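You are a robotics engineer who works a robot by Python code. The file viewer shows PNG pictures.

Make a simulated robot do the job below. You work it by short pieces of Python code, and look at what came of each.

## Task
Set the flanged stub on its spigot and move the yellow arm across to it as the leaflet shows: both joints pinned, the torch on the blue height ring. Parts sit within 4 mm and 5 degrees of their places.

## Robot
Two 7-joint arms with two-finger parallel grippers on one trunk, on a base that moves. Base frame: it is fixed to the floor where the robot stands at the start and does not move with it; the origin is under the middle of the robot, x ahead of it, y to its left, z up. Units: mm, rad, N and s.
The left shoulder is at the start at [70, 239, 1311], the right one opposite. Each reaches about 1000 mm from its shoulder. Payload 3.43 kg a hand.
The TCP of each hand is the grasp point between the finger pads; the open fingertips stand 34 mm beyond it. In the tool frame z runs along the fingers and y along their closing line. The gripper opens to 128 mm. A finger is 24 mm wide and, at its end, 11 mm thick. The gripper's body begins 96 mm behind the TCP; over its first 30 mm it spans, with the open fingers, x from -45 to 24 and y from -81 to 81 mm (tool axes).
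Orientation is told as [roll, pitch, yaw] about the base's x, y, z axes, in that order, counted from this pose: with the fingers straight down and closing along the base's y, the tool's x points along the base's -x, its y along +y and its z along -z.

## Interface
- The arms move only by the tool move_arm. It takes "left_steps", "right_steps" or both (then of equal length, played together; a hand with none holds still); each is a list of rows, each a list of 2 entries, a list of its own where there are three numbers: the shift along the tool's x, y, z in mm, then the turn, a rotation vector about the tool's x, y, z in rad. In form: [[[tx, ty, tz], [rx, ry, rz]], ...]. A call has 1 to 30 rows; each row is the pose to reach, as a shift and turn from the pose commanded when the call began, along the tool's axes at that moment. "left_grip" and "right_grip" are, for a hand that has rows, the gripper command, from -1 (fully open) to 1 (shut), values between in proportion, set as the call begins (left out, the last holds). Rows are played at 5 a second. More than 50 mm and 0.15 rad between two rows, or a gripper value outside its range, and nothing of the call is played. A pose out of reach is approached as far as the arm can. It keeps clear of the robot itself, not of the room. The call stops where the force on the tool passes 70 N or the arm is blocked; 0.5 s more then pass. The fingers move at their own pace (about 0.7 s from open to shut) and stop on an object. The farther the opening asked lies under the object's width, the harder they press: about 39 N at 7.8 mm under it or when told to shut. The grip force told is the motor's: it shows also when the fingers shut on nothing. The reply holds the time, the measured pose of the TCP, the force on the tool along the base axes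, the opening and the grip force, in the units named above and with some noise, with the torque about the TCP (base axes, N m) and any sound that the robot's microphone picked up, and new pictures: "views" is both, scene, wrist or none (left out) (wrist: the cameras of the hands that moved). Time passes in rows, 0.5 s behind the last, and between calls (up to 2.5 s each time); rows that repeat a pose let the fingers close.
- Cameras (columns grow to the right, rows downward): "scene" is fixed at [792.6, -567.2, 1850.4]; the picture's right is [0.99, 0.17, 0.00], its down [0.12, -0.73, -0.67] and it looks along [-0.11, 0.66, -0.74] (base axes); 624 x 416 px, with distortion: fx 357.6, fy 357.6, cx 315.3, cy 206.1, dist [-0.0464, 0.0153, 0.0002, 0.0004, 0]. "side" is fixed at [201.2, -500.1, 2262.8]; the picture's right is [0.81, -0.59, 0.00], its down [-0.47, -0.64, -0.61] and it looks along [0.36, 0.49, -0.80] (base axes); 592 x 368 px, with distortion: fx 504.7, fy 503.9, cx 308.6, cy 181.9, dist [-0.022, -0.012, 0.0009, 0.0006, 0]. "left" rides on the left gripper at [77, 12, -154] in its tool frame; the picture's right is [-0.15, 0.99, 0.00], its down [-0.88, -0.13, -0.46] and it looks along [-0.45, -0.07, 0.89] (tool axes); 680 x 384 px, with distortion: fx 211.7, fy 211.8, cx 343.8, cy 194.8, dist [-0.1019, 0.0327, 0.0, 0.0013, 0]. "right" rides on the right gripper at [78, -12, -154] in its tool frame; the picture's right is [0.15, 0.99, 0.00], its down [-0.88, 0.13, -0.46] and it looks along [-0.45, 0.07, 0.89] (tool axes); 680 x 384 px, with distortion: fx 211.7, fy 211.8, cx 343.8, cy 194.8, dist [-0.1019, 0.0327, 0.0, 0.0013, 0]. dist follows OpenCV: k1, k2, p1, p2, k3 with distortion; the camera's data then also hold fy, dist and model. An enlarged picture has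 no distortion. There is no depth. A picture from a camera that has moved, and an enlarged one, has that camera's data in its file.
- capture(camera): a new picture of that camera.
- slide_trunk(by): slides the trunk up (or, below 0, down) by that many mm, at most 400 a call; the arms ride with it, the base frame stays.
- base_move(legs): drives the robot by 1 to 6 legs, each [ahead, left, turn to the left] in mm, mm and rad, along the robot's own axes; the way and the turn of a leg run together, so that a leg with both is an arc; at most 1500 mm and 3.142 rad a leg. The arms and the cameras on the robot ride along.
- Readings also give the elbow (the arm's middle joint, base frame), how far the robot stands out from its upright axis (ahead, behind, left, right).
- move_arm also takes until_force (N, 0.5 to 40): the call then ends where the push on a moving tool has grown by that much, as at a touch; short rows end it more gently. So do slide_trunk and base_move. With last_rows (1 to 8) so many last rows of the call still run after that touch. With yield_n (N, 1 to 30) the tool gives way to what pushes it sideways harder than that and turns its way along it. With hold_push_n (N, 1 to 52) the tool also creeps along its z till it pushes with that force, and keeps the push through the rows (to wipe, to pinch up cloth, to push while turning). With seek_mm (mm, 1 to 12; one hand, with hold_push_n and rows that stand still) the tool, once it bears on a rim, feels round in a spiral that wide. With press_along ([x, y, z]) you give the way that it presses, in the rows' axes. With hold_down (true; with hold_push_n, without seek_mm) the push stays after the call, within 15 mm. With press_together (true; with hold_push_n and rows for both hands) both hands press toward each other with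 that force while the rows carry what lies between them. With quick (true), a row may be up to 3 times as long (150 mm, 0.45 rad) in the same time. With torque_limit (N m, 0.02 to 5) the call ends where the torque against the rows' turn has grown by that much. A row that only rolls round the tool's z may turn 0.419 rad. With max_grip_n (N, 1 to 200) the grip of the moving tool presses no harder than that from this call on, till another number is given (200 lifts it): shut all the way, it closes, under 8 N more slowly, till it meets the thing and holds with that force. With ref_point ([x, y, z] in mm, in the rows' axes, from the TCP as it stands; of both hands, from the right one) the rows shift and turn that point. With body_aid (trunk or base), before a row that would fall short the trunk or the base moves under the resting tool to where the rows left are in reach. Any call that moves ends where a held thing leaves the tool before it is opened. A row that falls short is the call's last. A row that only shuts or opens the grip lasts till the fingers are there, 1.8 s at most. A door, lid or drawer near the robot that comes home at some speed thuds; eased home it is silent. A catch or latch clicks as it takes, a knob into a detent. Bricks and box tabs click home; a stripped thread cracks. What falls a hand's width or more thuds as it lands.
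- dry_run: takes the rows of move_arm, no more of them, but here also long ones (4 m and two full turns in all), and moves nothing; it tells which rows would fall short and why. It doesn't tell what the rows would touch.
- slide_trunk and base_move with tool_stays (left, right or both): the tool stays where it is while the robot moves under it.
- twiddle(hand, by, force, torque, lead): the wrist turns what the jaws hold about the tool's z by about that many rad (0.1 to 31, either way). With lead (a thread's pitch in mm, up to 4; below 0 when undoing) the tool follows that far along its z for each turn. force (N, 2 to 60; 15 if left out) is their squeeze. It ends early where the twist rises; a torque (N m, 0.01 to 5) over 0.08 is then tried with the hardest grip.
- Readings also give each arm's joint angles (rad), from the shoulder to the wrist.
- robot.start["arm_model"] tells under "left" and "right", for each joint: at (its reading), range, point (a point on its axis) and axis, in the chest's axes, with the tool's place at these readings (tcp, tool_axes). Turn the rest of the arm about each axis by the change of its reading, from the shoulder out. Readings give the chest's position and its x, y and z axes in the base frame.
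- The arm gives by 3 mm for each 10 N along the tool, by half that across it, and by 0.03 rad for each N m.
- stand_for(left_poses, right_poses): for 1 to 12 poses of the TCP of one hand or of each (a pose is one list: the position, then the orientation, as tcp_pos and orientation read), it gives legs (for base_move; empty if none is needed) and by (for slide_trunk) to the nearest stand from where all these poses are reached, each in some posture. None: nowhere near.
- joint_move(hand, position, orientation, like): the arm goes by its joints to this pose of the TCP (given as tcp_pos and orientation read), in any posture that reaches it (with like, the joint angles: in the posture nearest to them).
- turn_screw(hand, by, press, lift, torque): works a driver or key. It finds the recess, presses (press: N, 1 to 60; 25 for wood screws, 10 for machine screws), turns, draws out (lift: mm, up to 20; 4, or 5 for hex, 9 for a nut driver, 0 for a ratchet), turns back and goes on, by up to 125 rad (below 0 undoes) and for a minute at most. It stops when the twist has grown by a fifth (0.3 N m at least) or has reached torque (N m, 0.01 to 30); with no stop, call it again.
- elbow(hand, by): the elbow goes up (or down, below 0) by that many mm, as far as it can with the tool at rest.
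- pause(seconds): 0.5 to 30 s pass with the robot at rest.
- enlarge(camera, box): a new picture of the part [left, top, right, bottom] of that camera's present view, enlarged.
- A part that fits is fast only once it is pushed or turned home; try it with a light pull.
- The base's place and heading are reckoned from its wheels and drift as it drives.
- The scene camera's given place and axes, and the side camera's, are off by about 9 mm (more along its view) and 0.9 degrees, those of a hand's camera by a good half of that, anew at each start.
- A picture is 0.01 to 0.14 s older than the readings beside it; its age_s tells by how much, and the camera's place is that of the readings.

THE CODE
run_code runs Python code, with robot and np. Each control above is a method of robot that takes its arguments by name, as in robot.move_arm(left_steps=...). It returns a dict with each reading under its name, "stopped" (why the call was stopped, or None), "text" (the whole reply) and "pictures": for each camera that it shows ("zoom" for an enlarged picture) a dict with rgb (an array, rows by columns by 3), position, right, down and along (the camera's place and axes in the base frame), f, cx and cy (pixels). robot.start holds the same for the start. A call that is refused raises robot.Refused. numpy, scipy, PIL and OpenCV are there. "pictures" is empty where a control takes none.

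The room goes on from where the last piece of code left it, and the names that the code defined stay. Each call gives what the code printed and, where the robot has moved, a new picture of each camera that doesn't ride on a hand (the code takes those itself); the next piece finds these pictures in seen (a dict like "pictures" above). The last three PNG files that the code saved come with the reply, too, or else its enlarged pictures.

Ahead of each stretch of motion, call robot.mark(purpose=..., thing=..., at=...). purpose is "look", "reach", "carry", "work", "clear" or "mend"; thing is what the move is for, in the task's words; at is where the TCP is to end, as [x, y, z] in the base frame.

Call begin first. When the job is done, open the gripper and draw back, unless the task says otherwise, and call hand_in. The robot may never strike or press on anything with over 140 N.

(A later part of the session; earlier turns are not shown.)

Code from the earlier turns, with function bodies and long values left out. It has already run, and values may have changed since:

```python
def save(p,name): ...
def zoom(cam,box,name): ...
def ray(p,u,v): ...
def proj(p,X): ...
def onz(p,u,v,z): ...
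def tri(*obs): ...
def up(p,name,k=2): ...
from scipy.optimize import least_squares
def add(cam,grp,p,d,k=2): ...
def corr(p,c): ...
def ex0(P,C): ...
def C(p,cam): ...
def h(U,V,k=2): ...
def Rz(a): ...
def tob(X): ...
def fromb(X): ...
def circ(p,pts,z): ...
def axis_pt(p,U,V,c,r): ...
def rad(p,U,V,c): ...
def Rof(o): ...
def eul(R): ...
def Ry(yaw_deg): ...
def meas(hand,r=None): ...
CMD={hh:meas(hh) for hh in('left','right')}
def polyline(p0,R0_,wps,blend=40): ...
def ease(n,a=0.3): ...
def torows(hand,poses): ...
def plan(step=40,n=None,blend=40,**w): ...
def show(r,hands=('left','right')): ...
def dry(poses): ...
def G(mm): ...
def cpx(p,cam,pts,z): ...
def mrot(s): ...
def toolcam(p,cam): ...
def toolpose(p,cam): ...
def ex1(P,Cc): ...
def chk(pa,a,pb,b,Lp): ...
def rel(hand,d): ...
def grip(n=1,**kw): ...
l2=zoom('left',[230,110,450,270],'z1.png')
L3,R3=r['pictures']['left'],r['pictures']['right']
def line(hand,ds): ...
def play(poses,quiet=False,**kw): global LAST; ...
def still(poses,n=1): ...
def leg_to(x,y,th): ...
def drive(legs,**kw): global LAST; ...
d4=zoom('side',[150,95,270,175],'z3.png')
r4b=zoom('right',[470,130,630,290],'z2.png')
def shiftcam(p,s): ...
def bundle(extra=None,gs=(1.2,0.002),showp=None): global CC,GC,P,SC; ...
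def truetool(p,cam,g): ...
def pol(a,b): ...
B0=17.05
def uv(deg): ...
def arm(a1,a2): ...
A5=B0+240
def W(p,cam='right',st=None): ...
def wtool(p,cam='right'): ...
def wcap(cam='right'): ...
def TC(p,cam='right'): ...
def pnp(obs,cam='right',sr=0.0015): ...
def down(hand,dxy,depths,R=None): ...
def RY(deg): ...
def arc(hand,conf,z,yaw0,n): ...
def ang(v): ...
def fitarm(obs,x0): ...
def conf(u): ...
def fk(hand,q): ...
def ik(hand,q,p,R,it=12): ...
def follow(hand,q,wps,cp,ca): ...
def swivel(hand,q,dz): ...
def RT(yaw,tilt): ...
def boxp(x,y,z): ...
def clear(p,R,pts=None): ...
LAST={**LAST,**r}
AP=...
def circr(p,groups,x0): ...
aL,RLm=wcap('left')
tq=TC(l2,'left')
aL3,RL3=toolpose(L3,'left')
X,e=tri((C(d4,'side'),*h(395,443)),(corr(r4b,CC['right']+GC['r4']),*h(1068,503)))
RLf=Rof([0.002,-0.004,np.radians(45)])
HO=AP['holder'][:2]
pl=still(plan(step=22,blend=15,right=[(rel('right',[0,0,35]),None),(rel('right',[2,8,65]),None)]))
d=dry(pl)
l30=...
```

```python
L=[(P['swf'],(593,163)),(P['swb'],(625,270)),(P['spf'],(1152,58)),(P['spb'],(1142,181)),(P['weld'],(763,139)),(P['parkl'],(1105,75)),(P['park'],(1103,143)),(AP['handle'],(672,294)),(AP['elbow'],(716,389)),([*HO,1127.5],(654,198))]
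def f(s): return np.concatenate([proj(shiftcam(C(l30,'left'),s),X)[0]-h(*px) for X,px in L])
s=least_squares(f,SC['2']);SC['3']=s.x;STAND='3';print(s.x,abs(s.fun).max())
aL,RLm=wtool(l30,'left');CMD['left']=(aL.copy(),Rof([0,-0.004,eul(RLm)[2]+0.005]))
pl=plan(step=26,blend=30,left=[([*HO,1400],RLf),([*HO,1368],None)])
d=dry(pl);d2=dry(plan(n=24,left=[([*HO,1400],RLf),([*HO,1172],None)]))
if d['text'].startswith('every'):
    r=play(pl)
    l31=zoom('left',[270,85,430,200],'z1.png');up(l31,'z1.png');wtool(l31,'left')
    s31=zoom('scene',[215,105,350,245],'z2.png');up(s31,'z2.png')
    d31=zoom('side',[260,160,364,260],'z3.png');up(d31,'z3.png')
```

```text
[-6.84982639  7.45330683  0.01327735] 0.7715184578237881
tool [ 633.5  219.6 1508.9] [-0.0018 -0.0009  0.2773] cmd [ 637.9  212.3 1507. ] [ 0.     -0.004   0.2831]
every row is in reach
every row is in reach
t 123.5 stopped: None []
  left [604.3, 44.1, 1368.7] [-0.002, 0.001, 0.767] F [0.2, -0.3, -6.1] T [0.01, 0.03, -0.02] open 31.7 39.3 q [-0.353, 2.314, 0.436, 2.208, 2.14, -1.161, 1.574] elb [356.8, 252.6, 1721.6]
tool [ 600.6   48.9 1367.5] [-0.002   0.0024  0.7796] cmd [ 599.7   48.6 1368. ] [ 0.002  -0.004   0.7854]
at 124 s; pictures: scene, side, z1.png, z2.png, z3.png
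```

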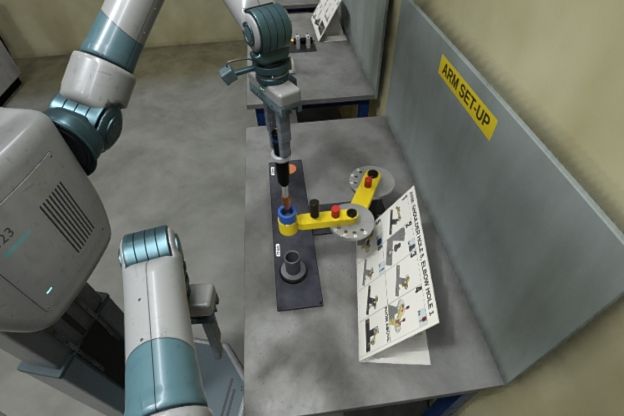

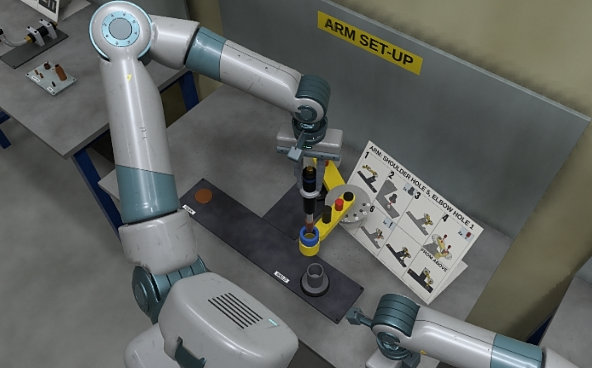

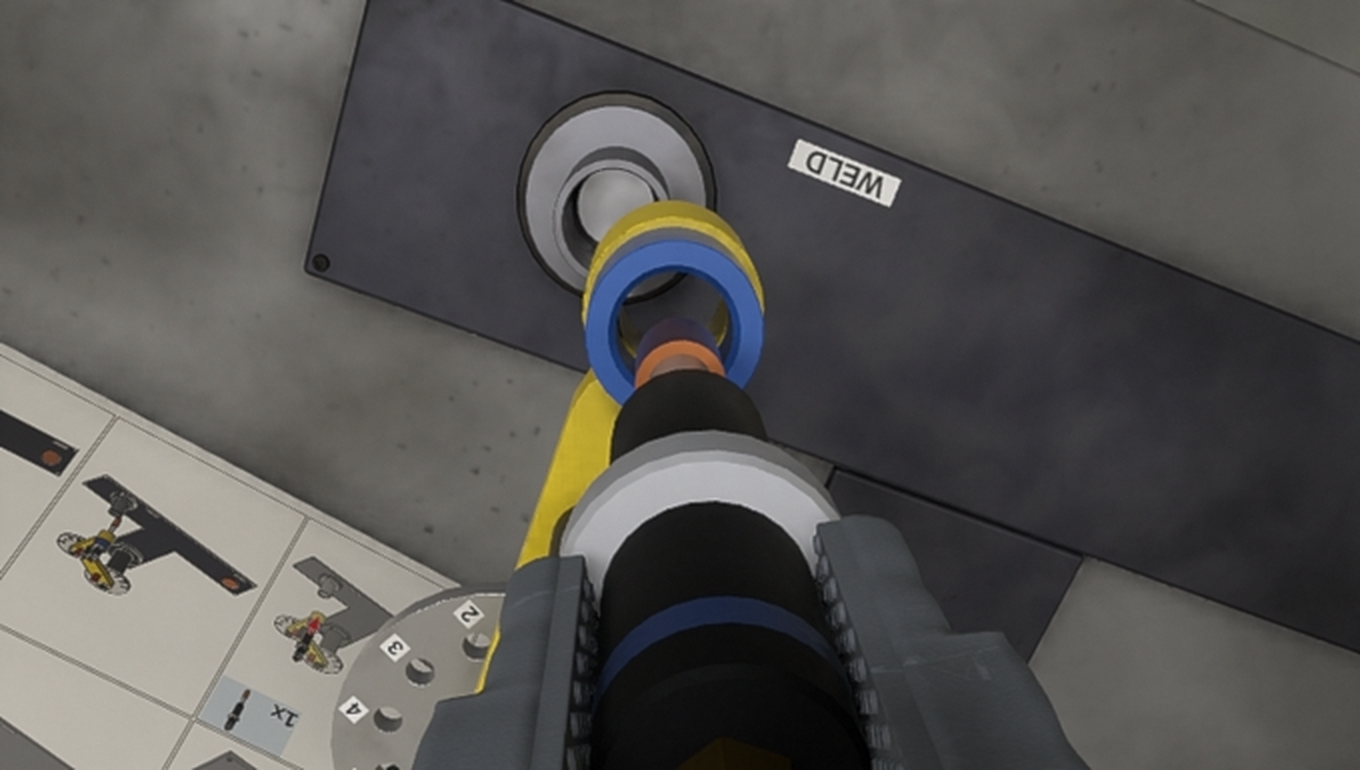

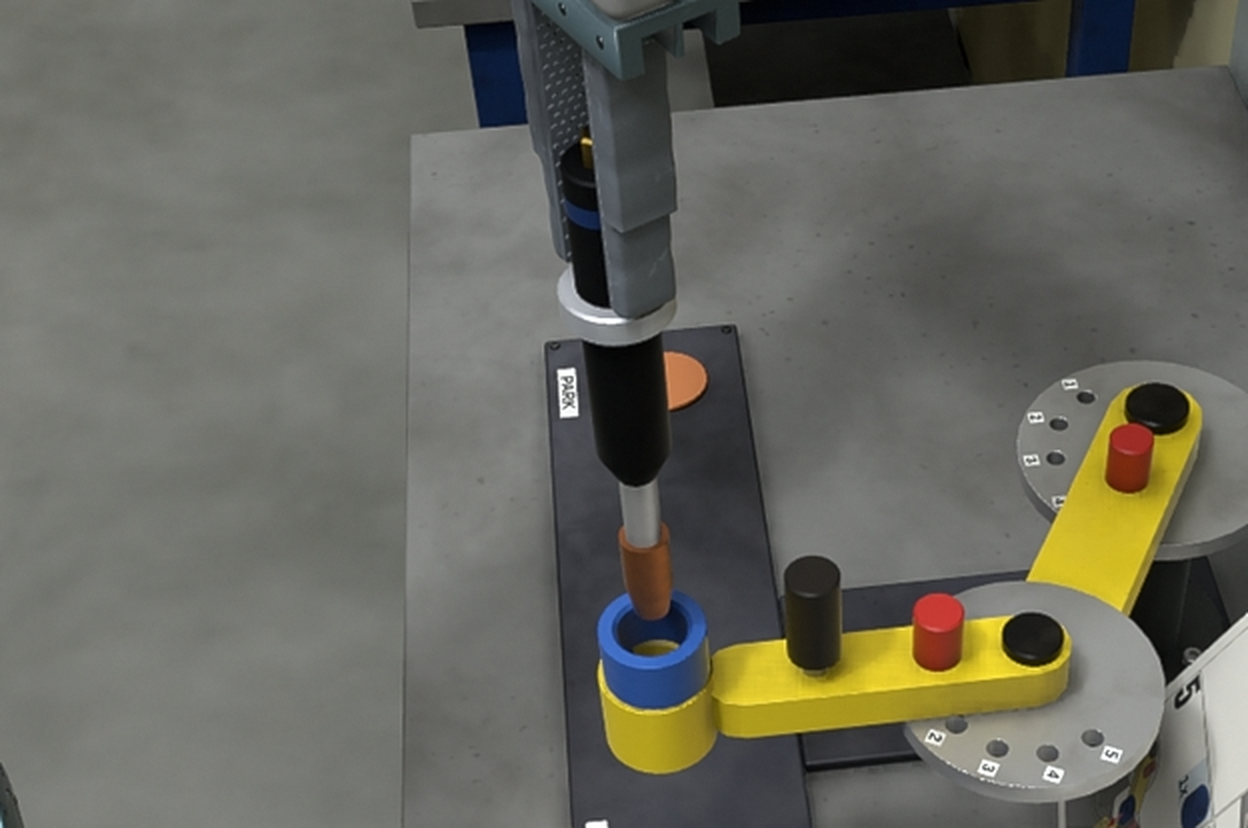

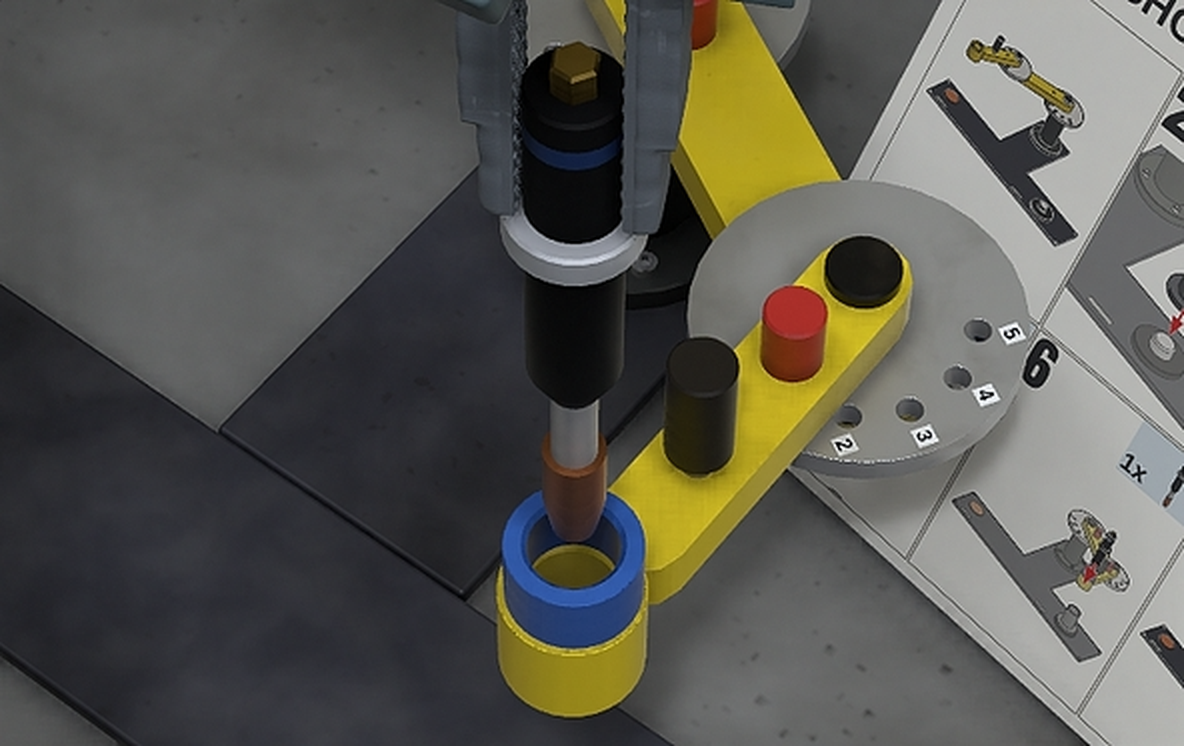

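```python
qs,qd=C(s31,'scene'),C(d31,'side')
def axis2(qs,sa,sb,qd,da,db):
    A=[];b=[]
    for q,(u,v) in((qs,(sa,sb)),(qd,(da,db))):
        o,d1=ray(q,*h(*u));_,d2=ray(q,*h(*v));d=d1[:2]/np.linalg.norm(d1[:2])+d2[:2]/np.linalg.norm(d2[:2]);n=np.array([-d[1],d[0]]);A.append(n);b.append(n@o[:2])
    return np.linalg.solve(A,b).round(1)
print('holder',axis2(qs,(599,690),(714,690),qd,(497,615),(648,615)),HO)
print('ring',axis2(qs,(598,640),(709,640),qd,(503,560),(645,560)))
print('nozzle',axis2(qs,(620,550),(670,550),qd,(542,470),(607,470)))
print('body',axis2(qs,(593,430),(669,430),qd,(526,340),(624,340)))
print('collar',axis2(qs,(558,300),(677,300),qd,(501,228),(648,228)))
q=W(l31,'left');print('hand cam ring',circ(q,[(586,328),(674,239),(763,326),(612,392),(745,386)],1128),'body',circr(q,[([(614,432),(640,386),(690,369),(735,384),(762,425)],1367.5-126,16)],HO),'nozzle top',circr(q,[([(635,383),(650,351),(680,339),(710,350),(724,373)],1367.5-192,11)],HO))
```

```text
holder [599.2  48.3] [599.69443619  48.62945507]
ring [600.2  49. ]
nozzle [600.6  49.5]
body [600.4  49.2]
collar [600.5  50. ]
hand cam ring (array([599.9,  48.3]), np.float64(24.5), 0.23) body (array([601.34,  49.44]), array([-0.5,  0.1,  0.1, -0. , -0.4])) nozzle top (array([602.72,  50.54]), array([ 0.2, -0. , -0.1,  0. ,  0.2]))
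at 124 s; pictures: none, as the robot has not moved
```

```python
r=play(plan(step=20,blend=8,left=[(rel('left',[-1.2,-1.0,-16]),None),(rel('left',[-1.2,-1.0,-100]),None)]))
l32=zoom('left',[270,85,430,200],'z1.png');up(l32,'z1.png');wtool(l32,'left')
s32=zoom('scene',[232,155,336,242],'z2.png');up(s32,'z2.png')
d32=zoom('side',[260,192,364,260],'z3.png');up(d32,'z3.png')
```

```text
t 125.5 stopped: None []
  left [601.5, 41.2, 1268.2] [-0.002, 0.001, 0.767] F [0.1, -0.3, -6.0] T [-0.02, -0.01, -0.03] open 31.7 39.5 q [-0.536, 2.332, 0.351, 2.297, 1.904, -0.935, 1.717] elb [407.1, 247.2, 1699.4]
tool [ 598.9   48.  1267.9] [-0.0008  0.0024  0.7805] cmd [ 598.5   47.6 1268. ] [ 0.002  -0.004   0.7854]
at 126 s; pictures: scene, side, z1.png, z2.png, z3.png
```

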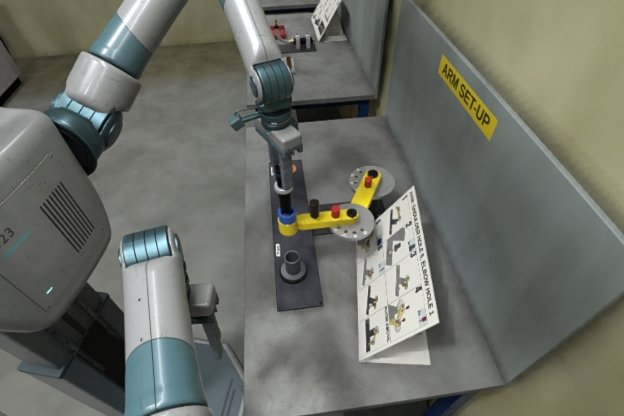

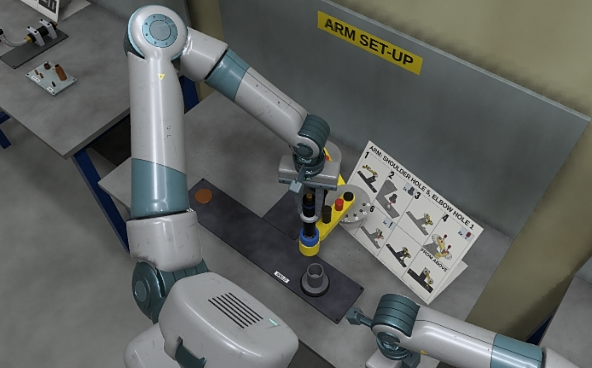

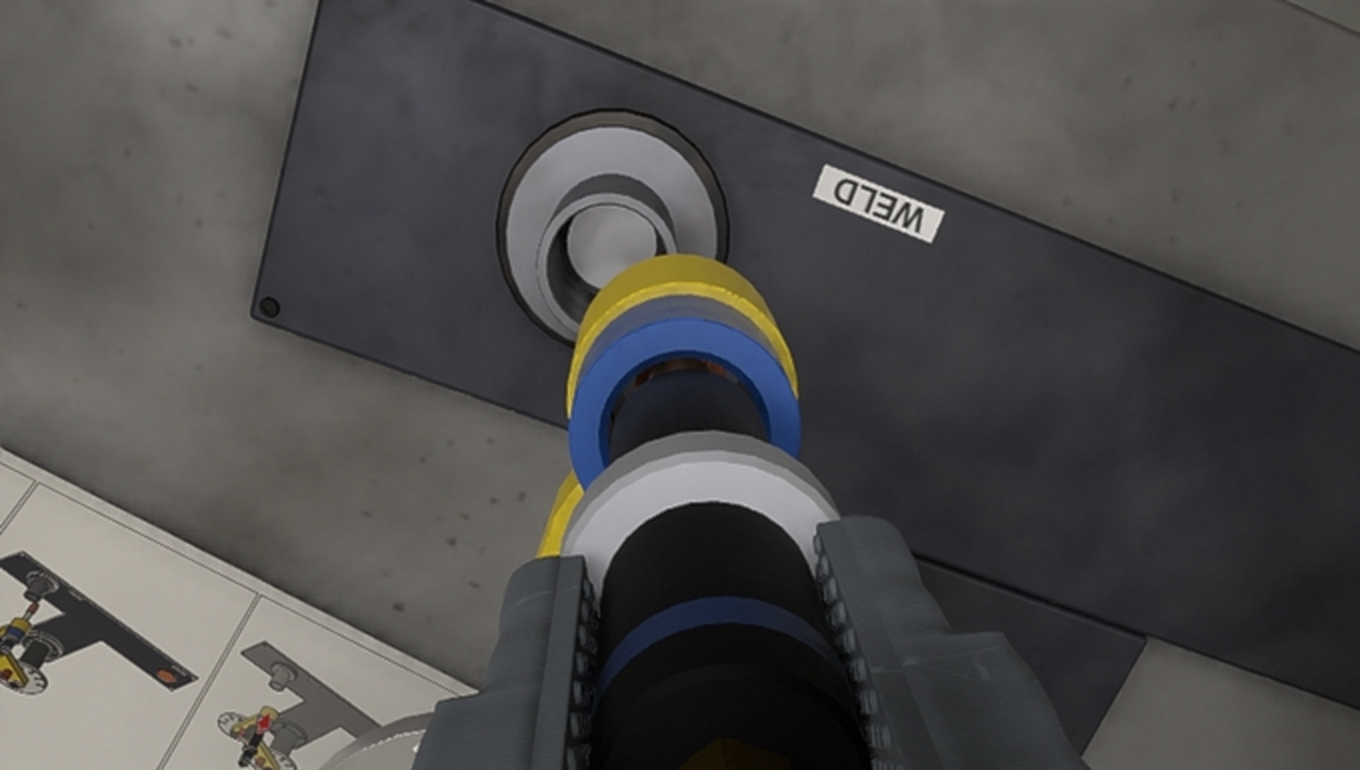

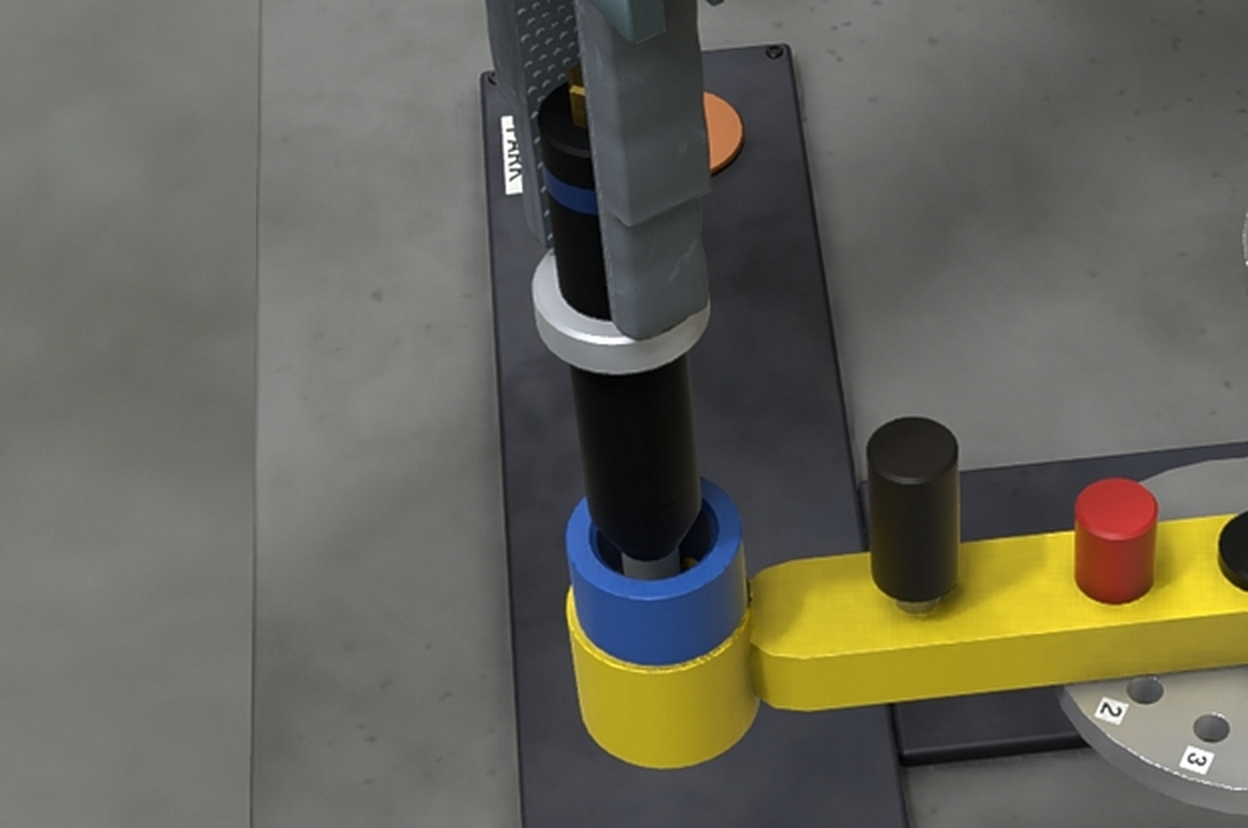

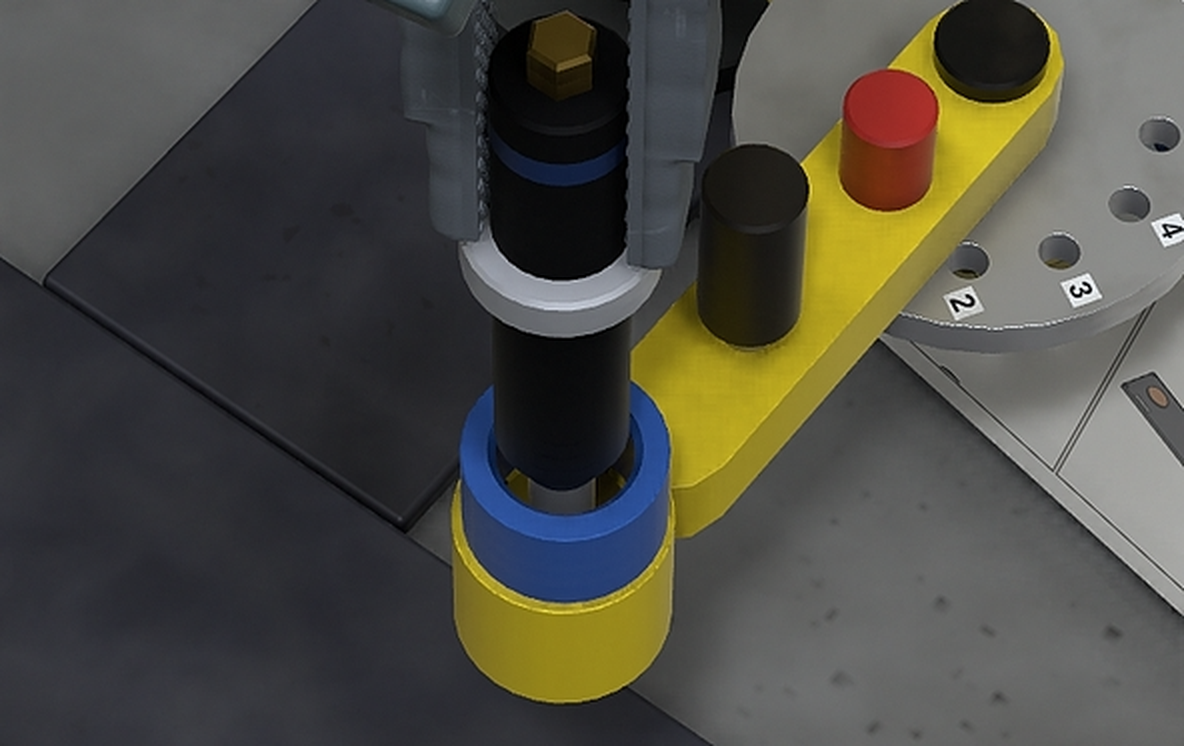

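```python
qs,qd=C(s32,'scene'),C(d32,'side')
hc=axis2(qs,(570,630),(752,630),qd,(453,550),(674,550));bc=axis2(qs,(581,460),(696,460),qd,(494,400),(631,400))
print('holder',hc,'ring',axis2(qs,(568,555),(745,555),qd,(461,470),(671,470)),'body',bc,'collar',axis2(qs,(533,305),(710,305),qd,(460,258),(663,258)))
dxy=hc-bc;print(dxy)
if np.linalg.norm(dxy)<2.5:
    r=play(down('left',dxy,list(range(5,86,5))+[88,90.5,93,95]),until_force=11)
    wcap('left')
    s33=zoom('scene',[232,170,336,280],'z2.png');up(s33,'z2.png')
    d33=zoom('side',[260,200,364,290],'z3.png');up(d33,'z3.png')
```

```text
holder [599.4  48.3] ring [600.4  48.8] body [598.5  47.7] collar [598.5  48.3]
[0.9 0.6]
t 130.4 stopped: stopped in row 21 (left hand): the force on the tool changed by as much as was asked; the commanded pose now lies on the row's line, as far along as the tool got []
  left [602.8, 43.2, 1180.4] [-0.001, 0.001, 0.767] F [-1.0, -0.5, -0.9] T [0.02, 0.05, 0.01] open 31.7 38.6 q [-0.778, 2.314, 0.368, 2.299, 1.634, -0.836, 1.89] elb [458.4, 253.2, 1643.0]
tool [ 598.7   48.  1180.5] [4.000e-04 1.200e-03 7.802e-01] cmd [ 599.4   48.2 1180.2] [ 0.002  -0.004   0.7854]
at 130 s; pictures: scene, side, z2.png, z3.png
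```

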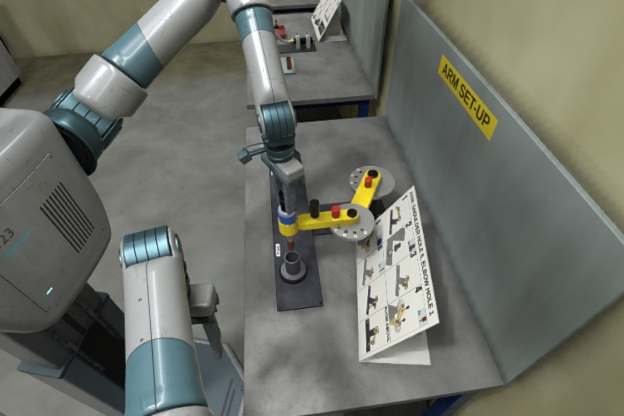

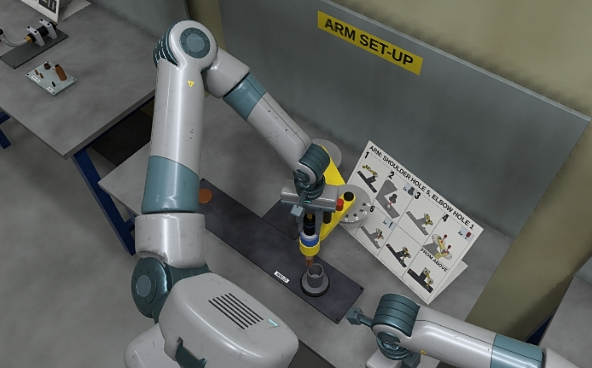

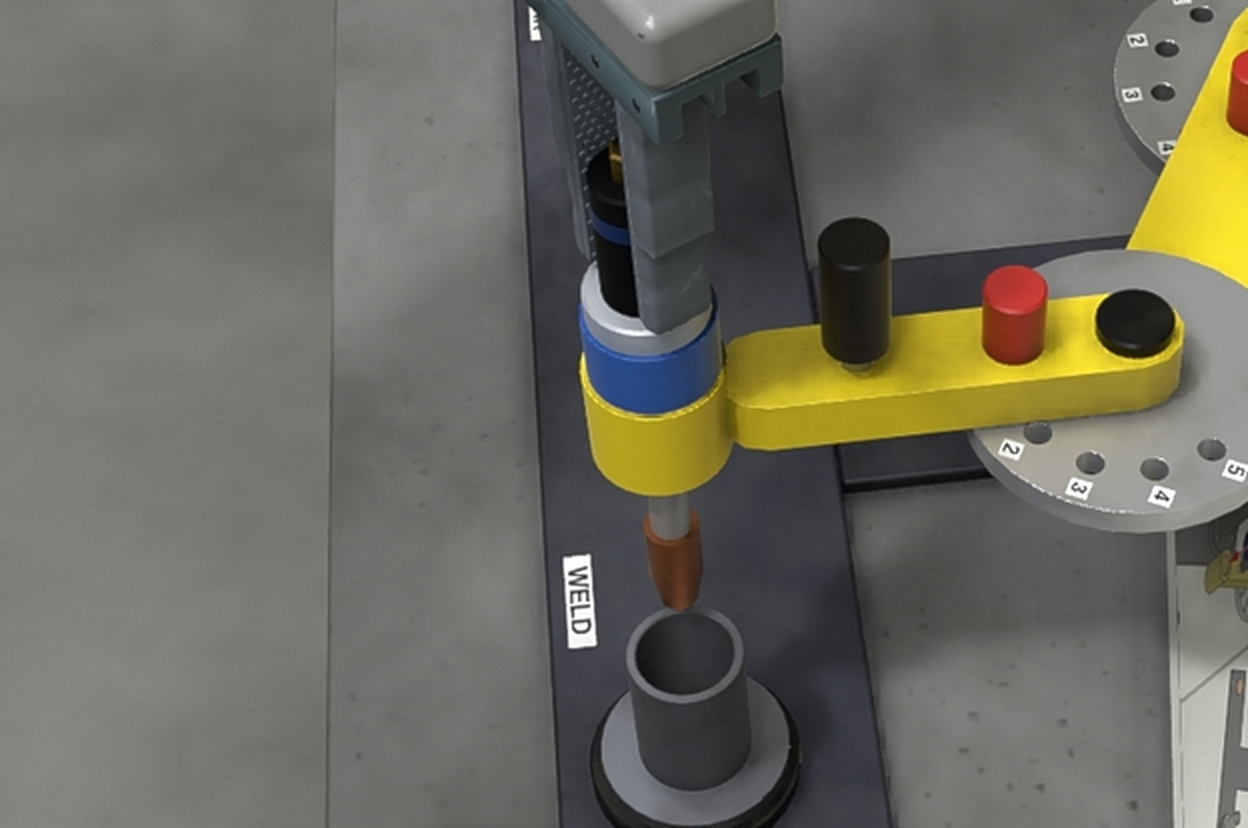

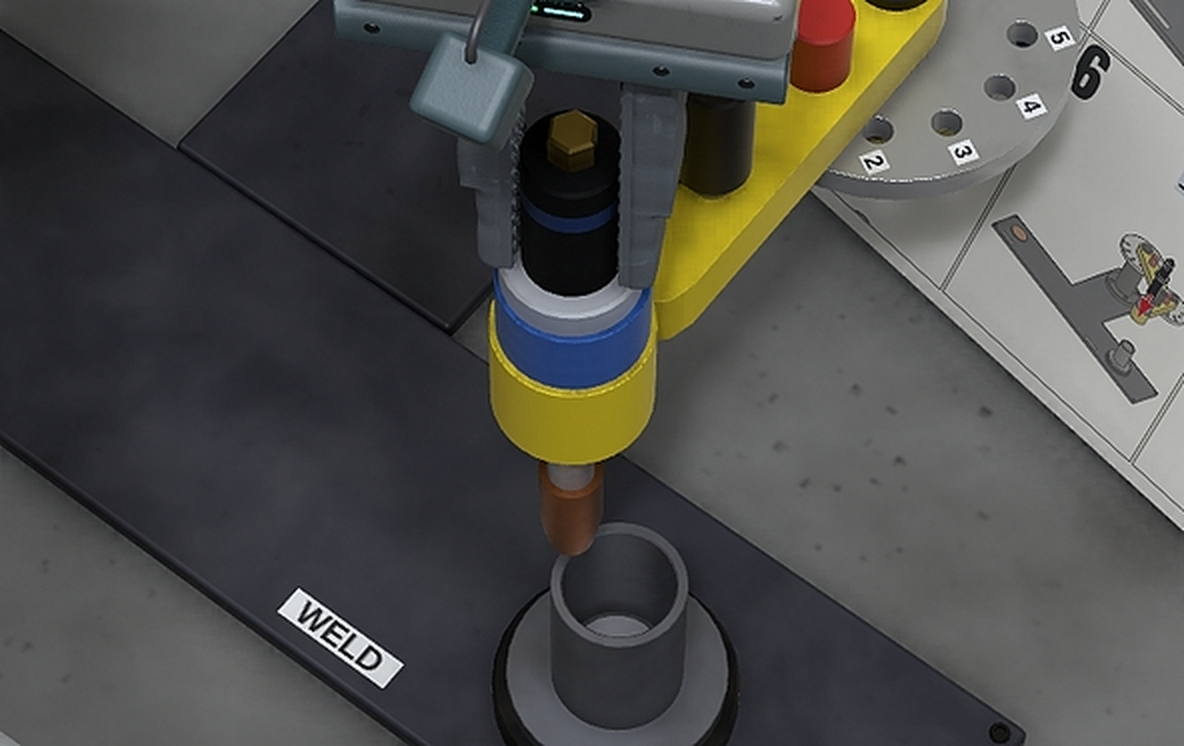

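```python
pl=still(plan(step=30,blend=25,left=[(rel('left',[0,0,105]),None),([540,150,1350],None)]))
d=dry(pl)
if d['text'].startswith('every'):
    robot.mark(purpose='clear',thing='torch',at=[540,150,1350])
    r=play(pl,left_grip=-1)
    s34=zoom('scene',[255,160,420,290],'z1.png');up(s34,'z1.png')
    d34=zoom('side',[260,135,400,300],'z2.png');up(d34,'z2.png')
    s35=zoom('scene',[330,170,624,416],'z3.png');up(s35,'z3.png')
```

```text
every row is in reach
t 134.2 stopped: None []
  left [545.7, 146.8, 1350.2] [-0.002, 0.001, 0.767] F [-0.8, 0.8, 0.1] T [-0.02, 0.03, -0.01] open 128.0 0.0 q [-0.031, 1.984, 0.176, 2.262, 1.977, -1.412, 1.461] elb [267.1, 332.7, 1630.8]
at 134 s; pictures: scene, side, z1.png, z2.png, z3.png
```

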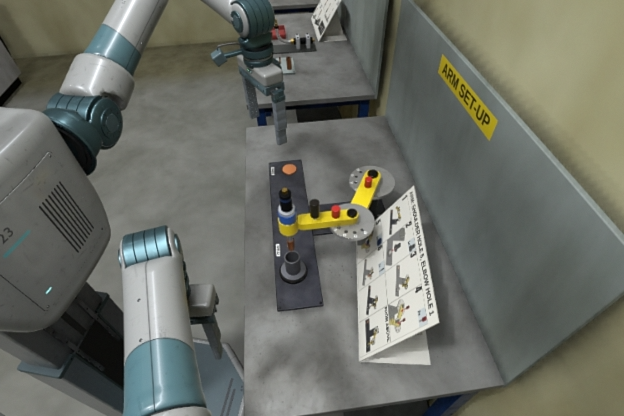

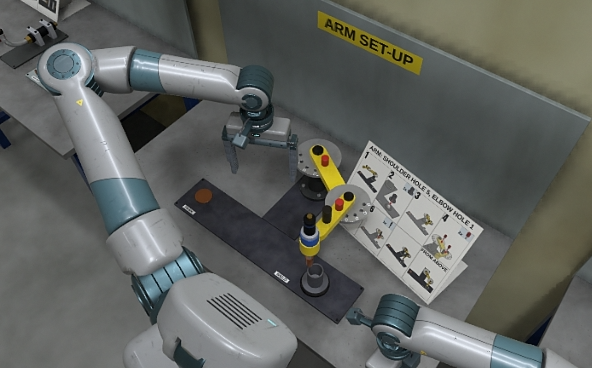

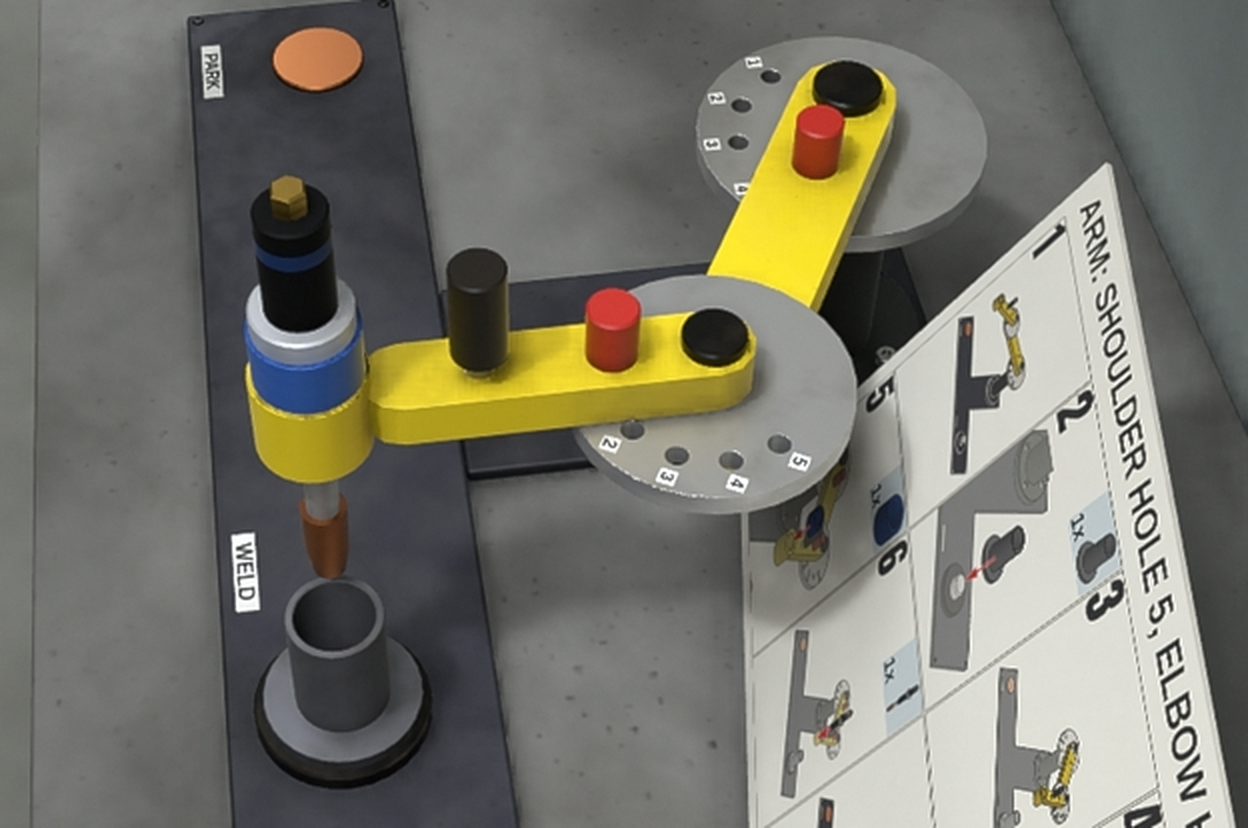

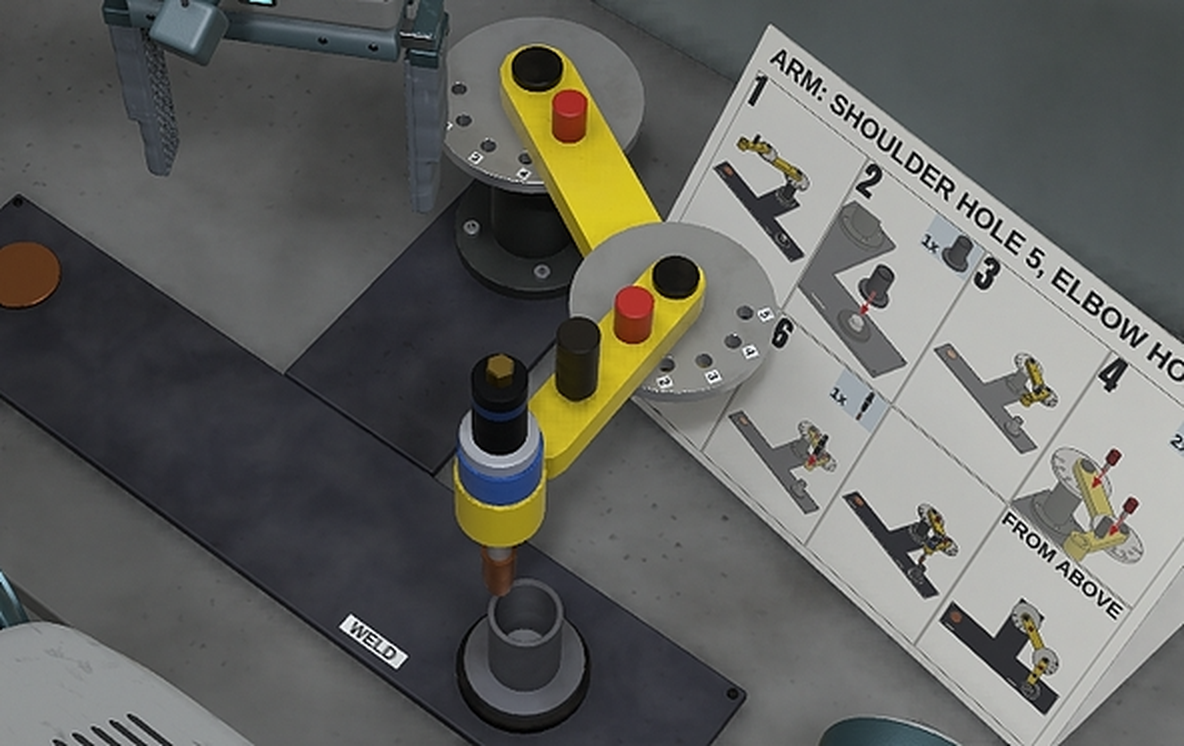

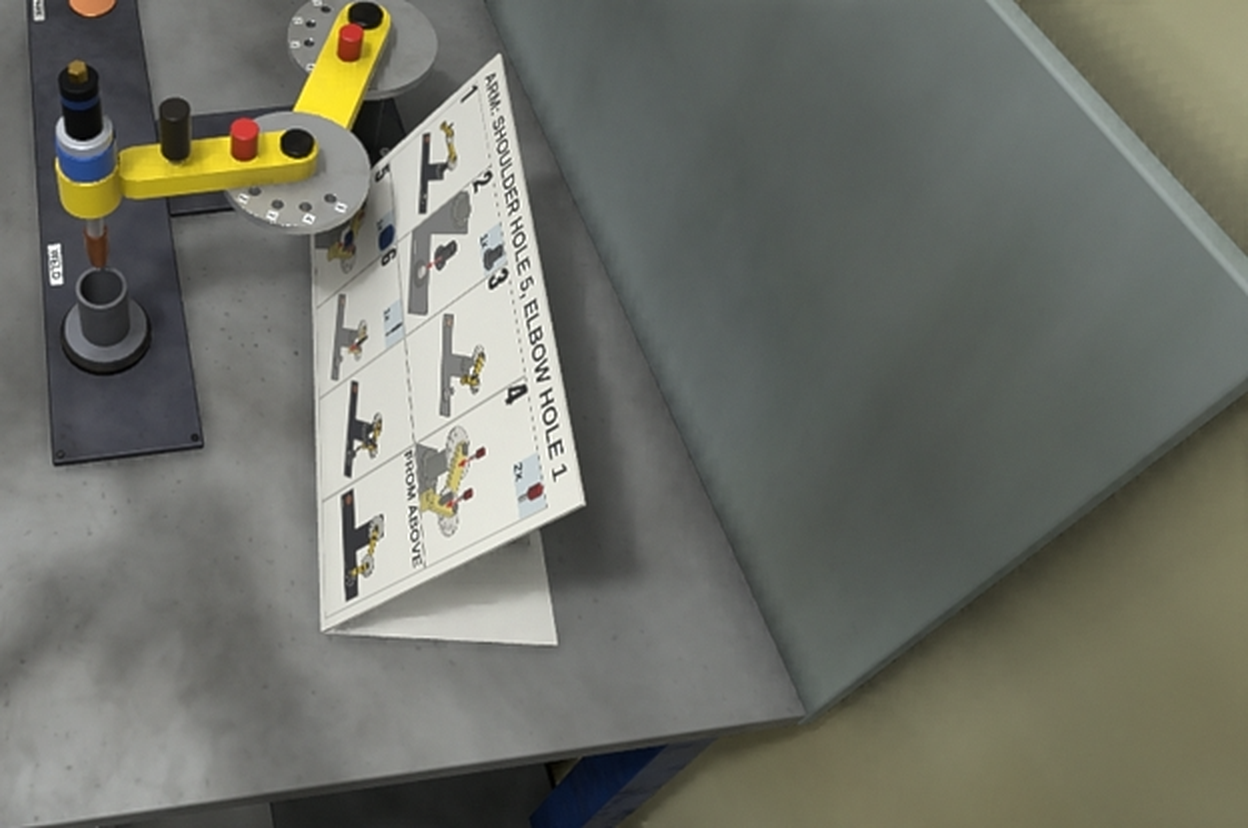

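```python
qs,qd=C(s34,'scene'),C(d34,'side');N=arm(A5,-60)
for n,a,b,ref in [('torch top',(287,186),(500,366),[*N['holder'],P['torch'][2]+30]),('elbow pin',(613,308),(634,301),[*N['epin'],P['epin'][2]]),('shoulder pin',(820,123),(570,103),[*N['spin'],P['spin'][2]]),('stub top',(335,616),(527,612),[*P['spig'][:2],P['stub'][2]+20]),('handle',(477,270),(578,336),[*N['handle'],P['handle'][2]])]:
    X,e=tri((qs,*h(*a)),(qd,*h(*b)));print(n,X.round(1),'off',(X-ref).round(1),e)
print('ring',axis2(qs,(248,350),(365,350),qd,(458,465),(543,465)),'nozzle',axis2(qs,(301,525),(348,525),qd,(481,565),(516,565)),N['holder'])
fitarm([(qs,dict(elbow=(715,332),handle=(477,270),h3=(676,455),h4=(731,460),h5=(779,444))),(qd,dict(elbow=(676,274),handle=(578,336),h3=(704,360),h4=(733,341),h5=(745,312)))],[A5,-60]);
```

```text
torch top [ 599.7   48.4 1210. ] off [ 0.5 -0.7  1.7] [0.3, 0.3]
elbow pin [ 727.9   88.8 1116.6] off [0.6 0.4 0.2] [0.2, 0.2]
shoulder pin [ 808.4  262.5 1076.7] off [ 0.  -0.3 -1.1] [0.3, 0.3]
stub top [606.9  27.6 942.1] off [ 0.7 -0.7  1.9] [0.1, 0.1]
handle [ 671.5   71.2 1149.3] off [ 0.6  0.  -0.8] [0.2, 0.2]
ring [600.6  48.7] nozzle [599.8  49.1] [599.24283088  49.18358738]
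shoulder 120.19 elbow -60.04 maxres 1.0
at 134 s; pictures: none, as the robot has not moved
```

Request:
hand_in()

```text
Handed in.
```

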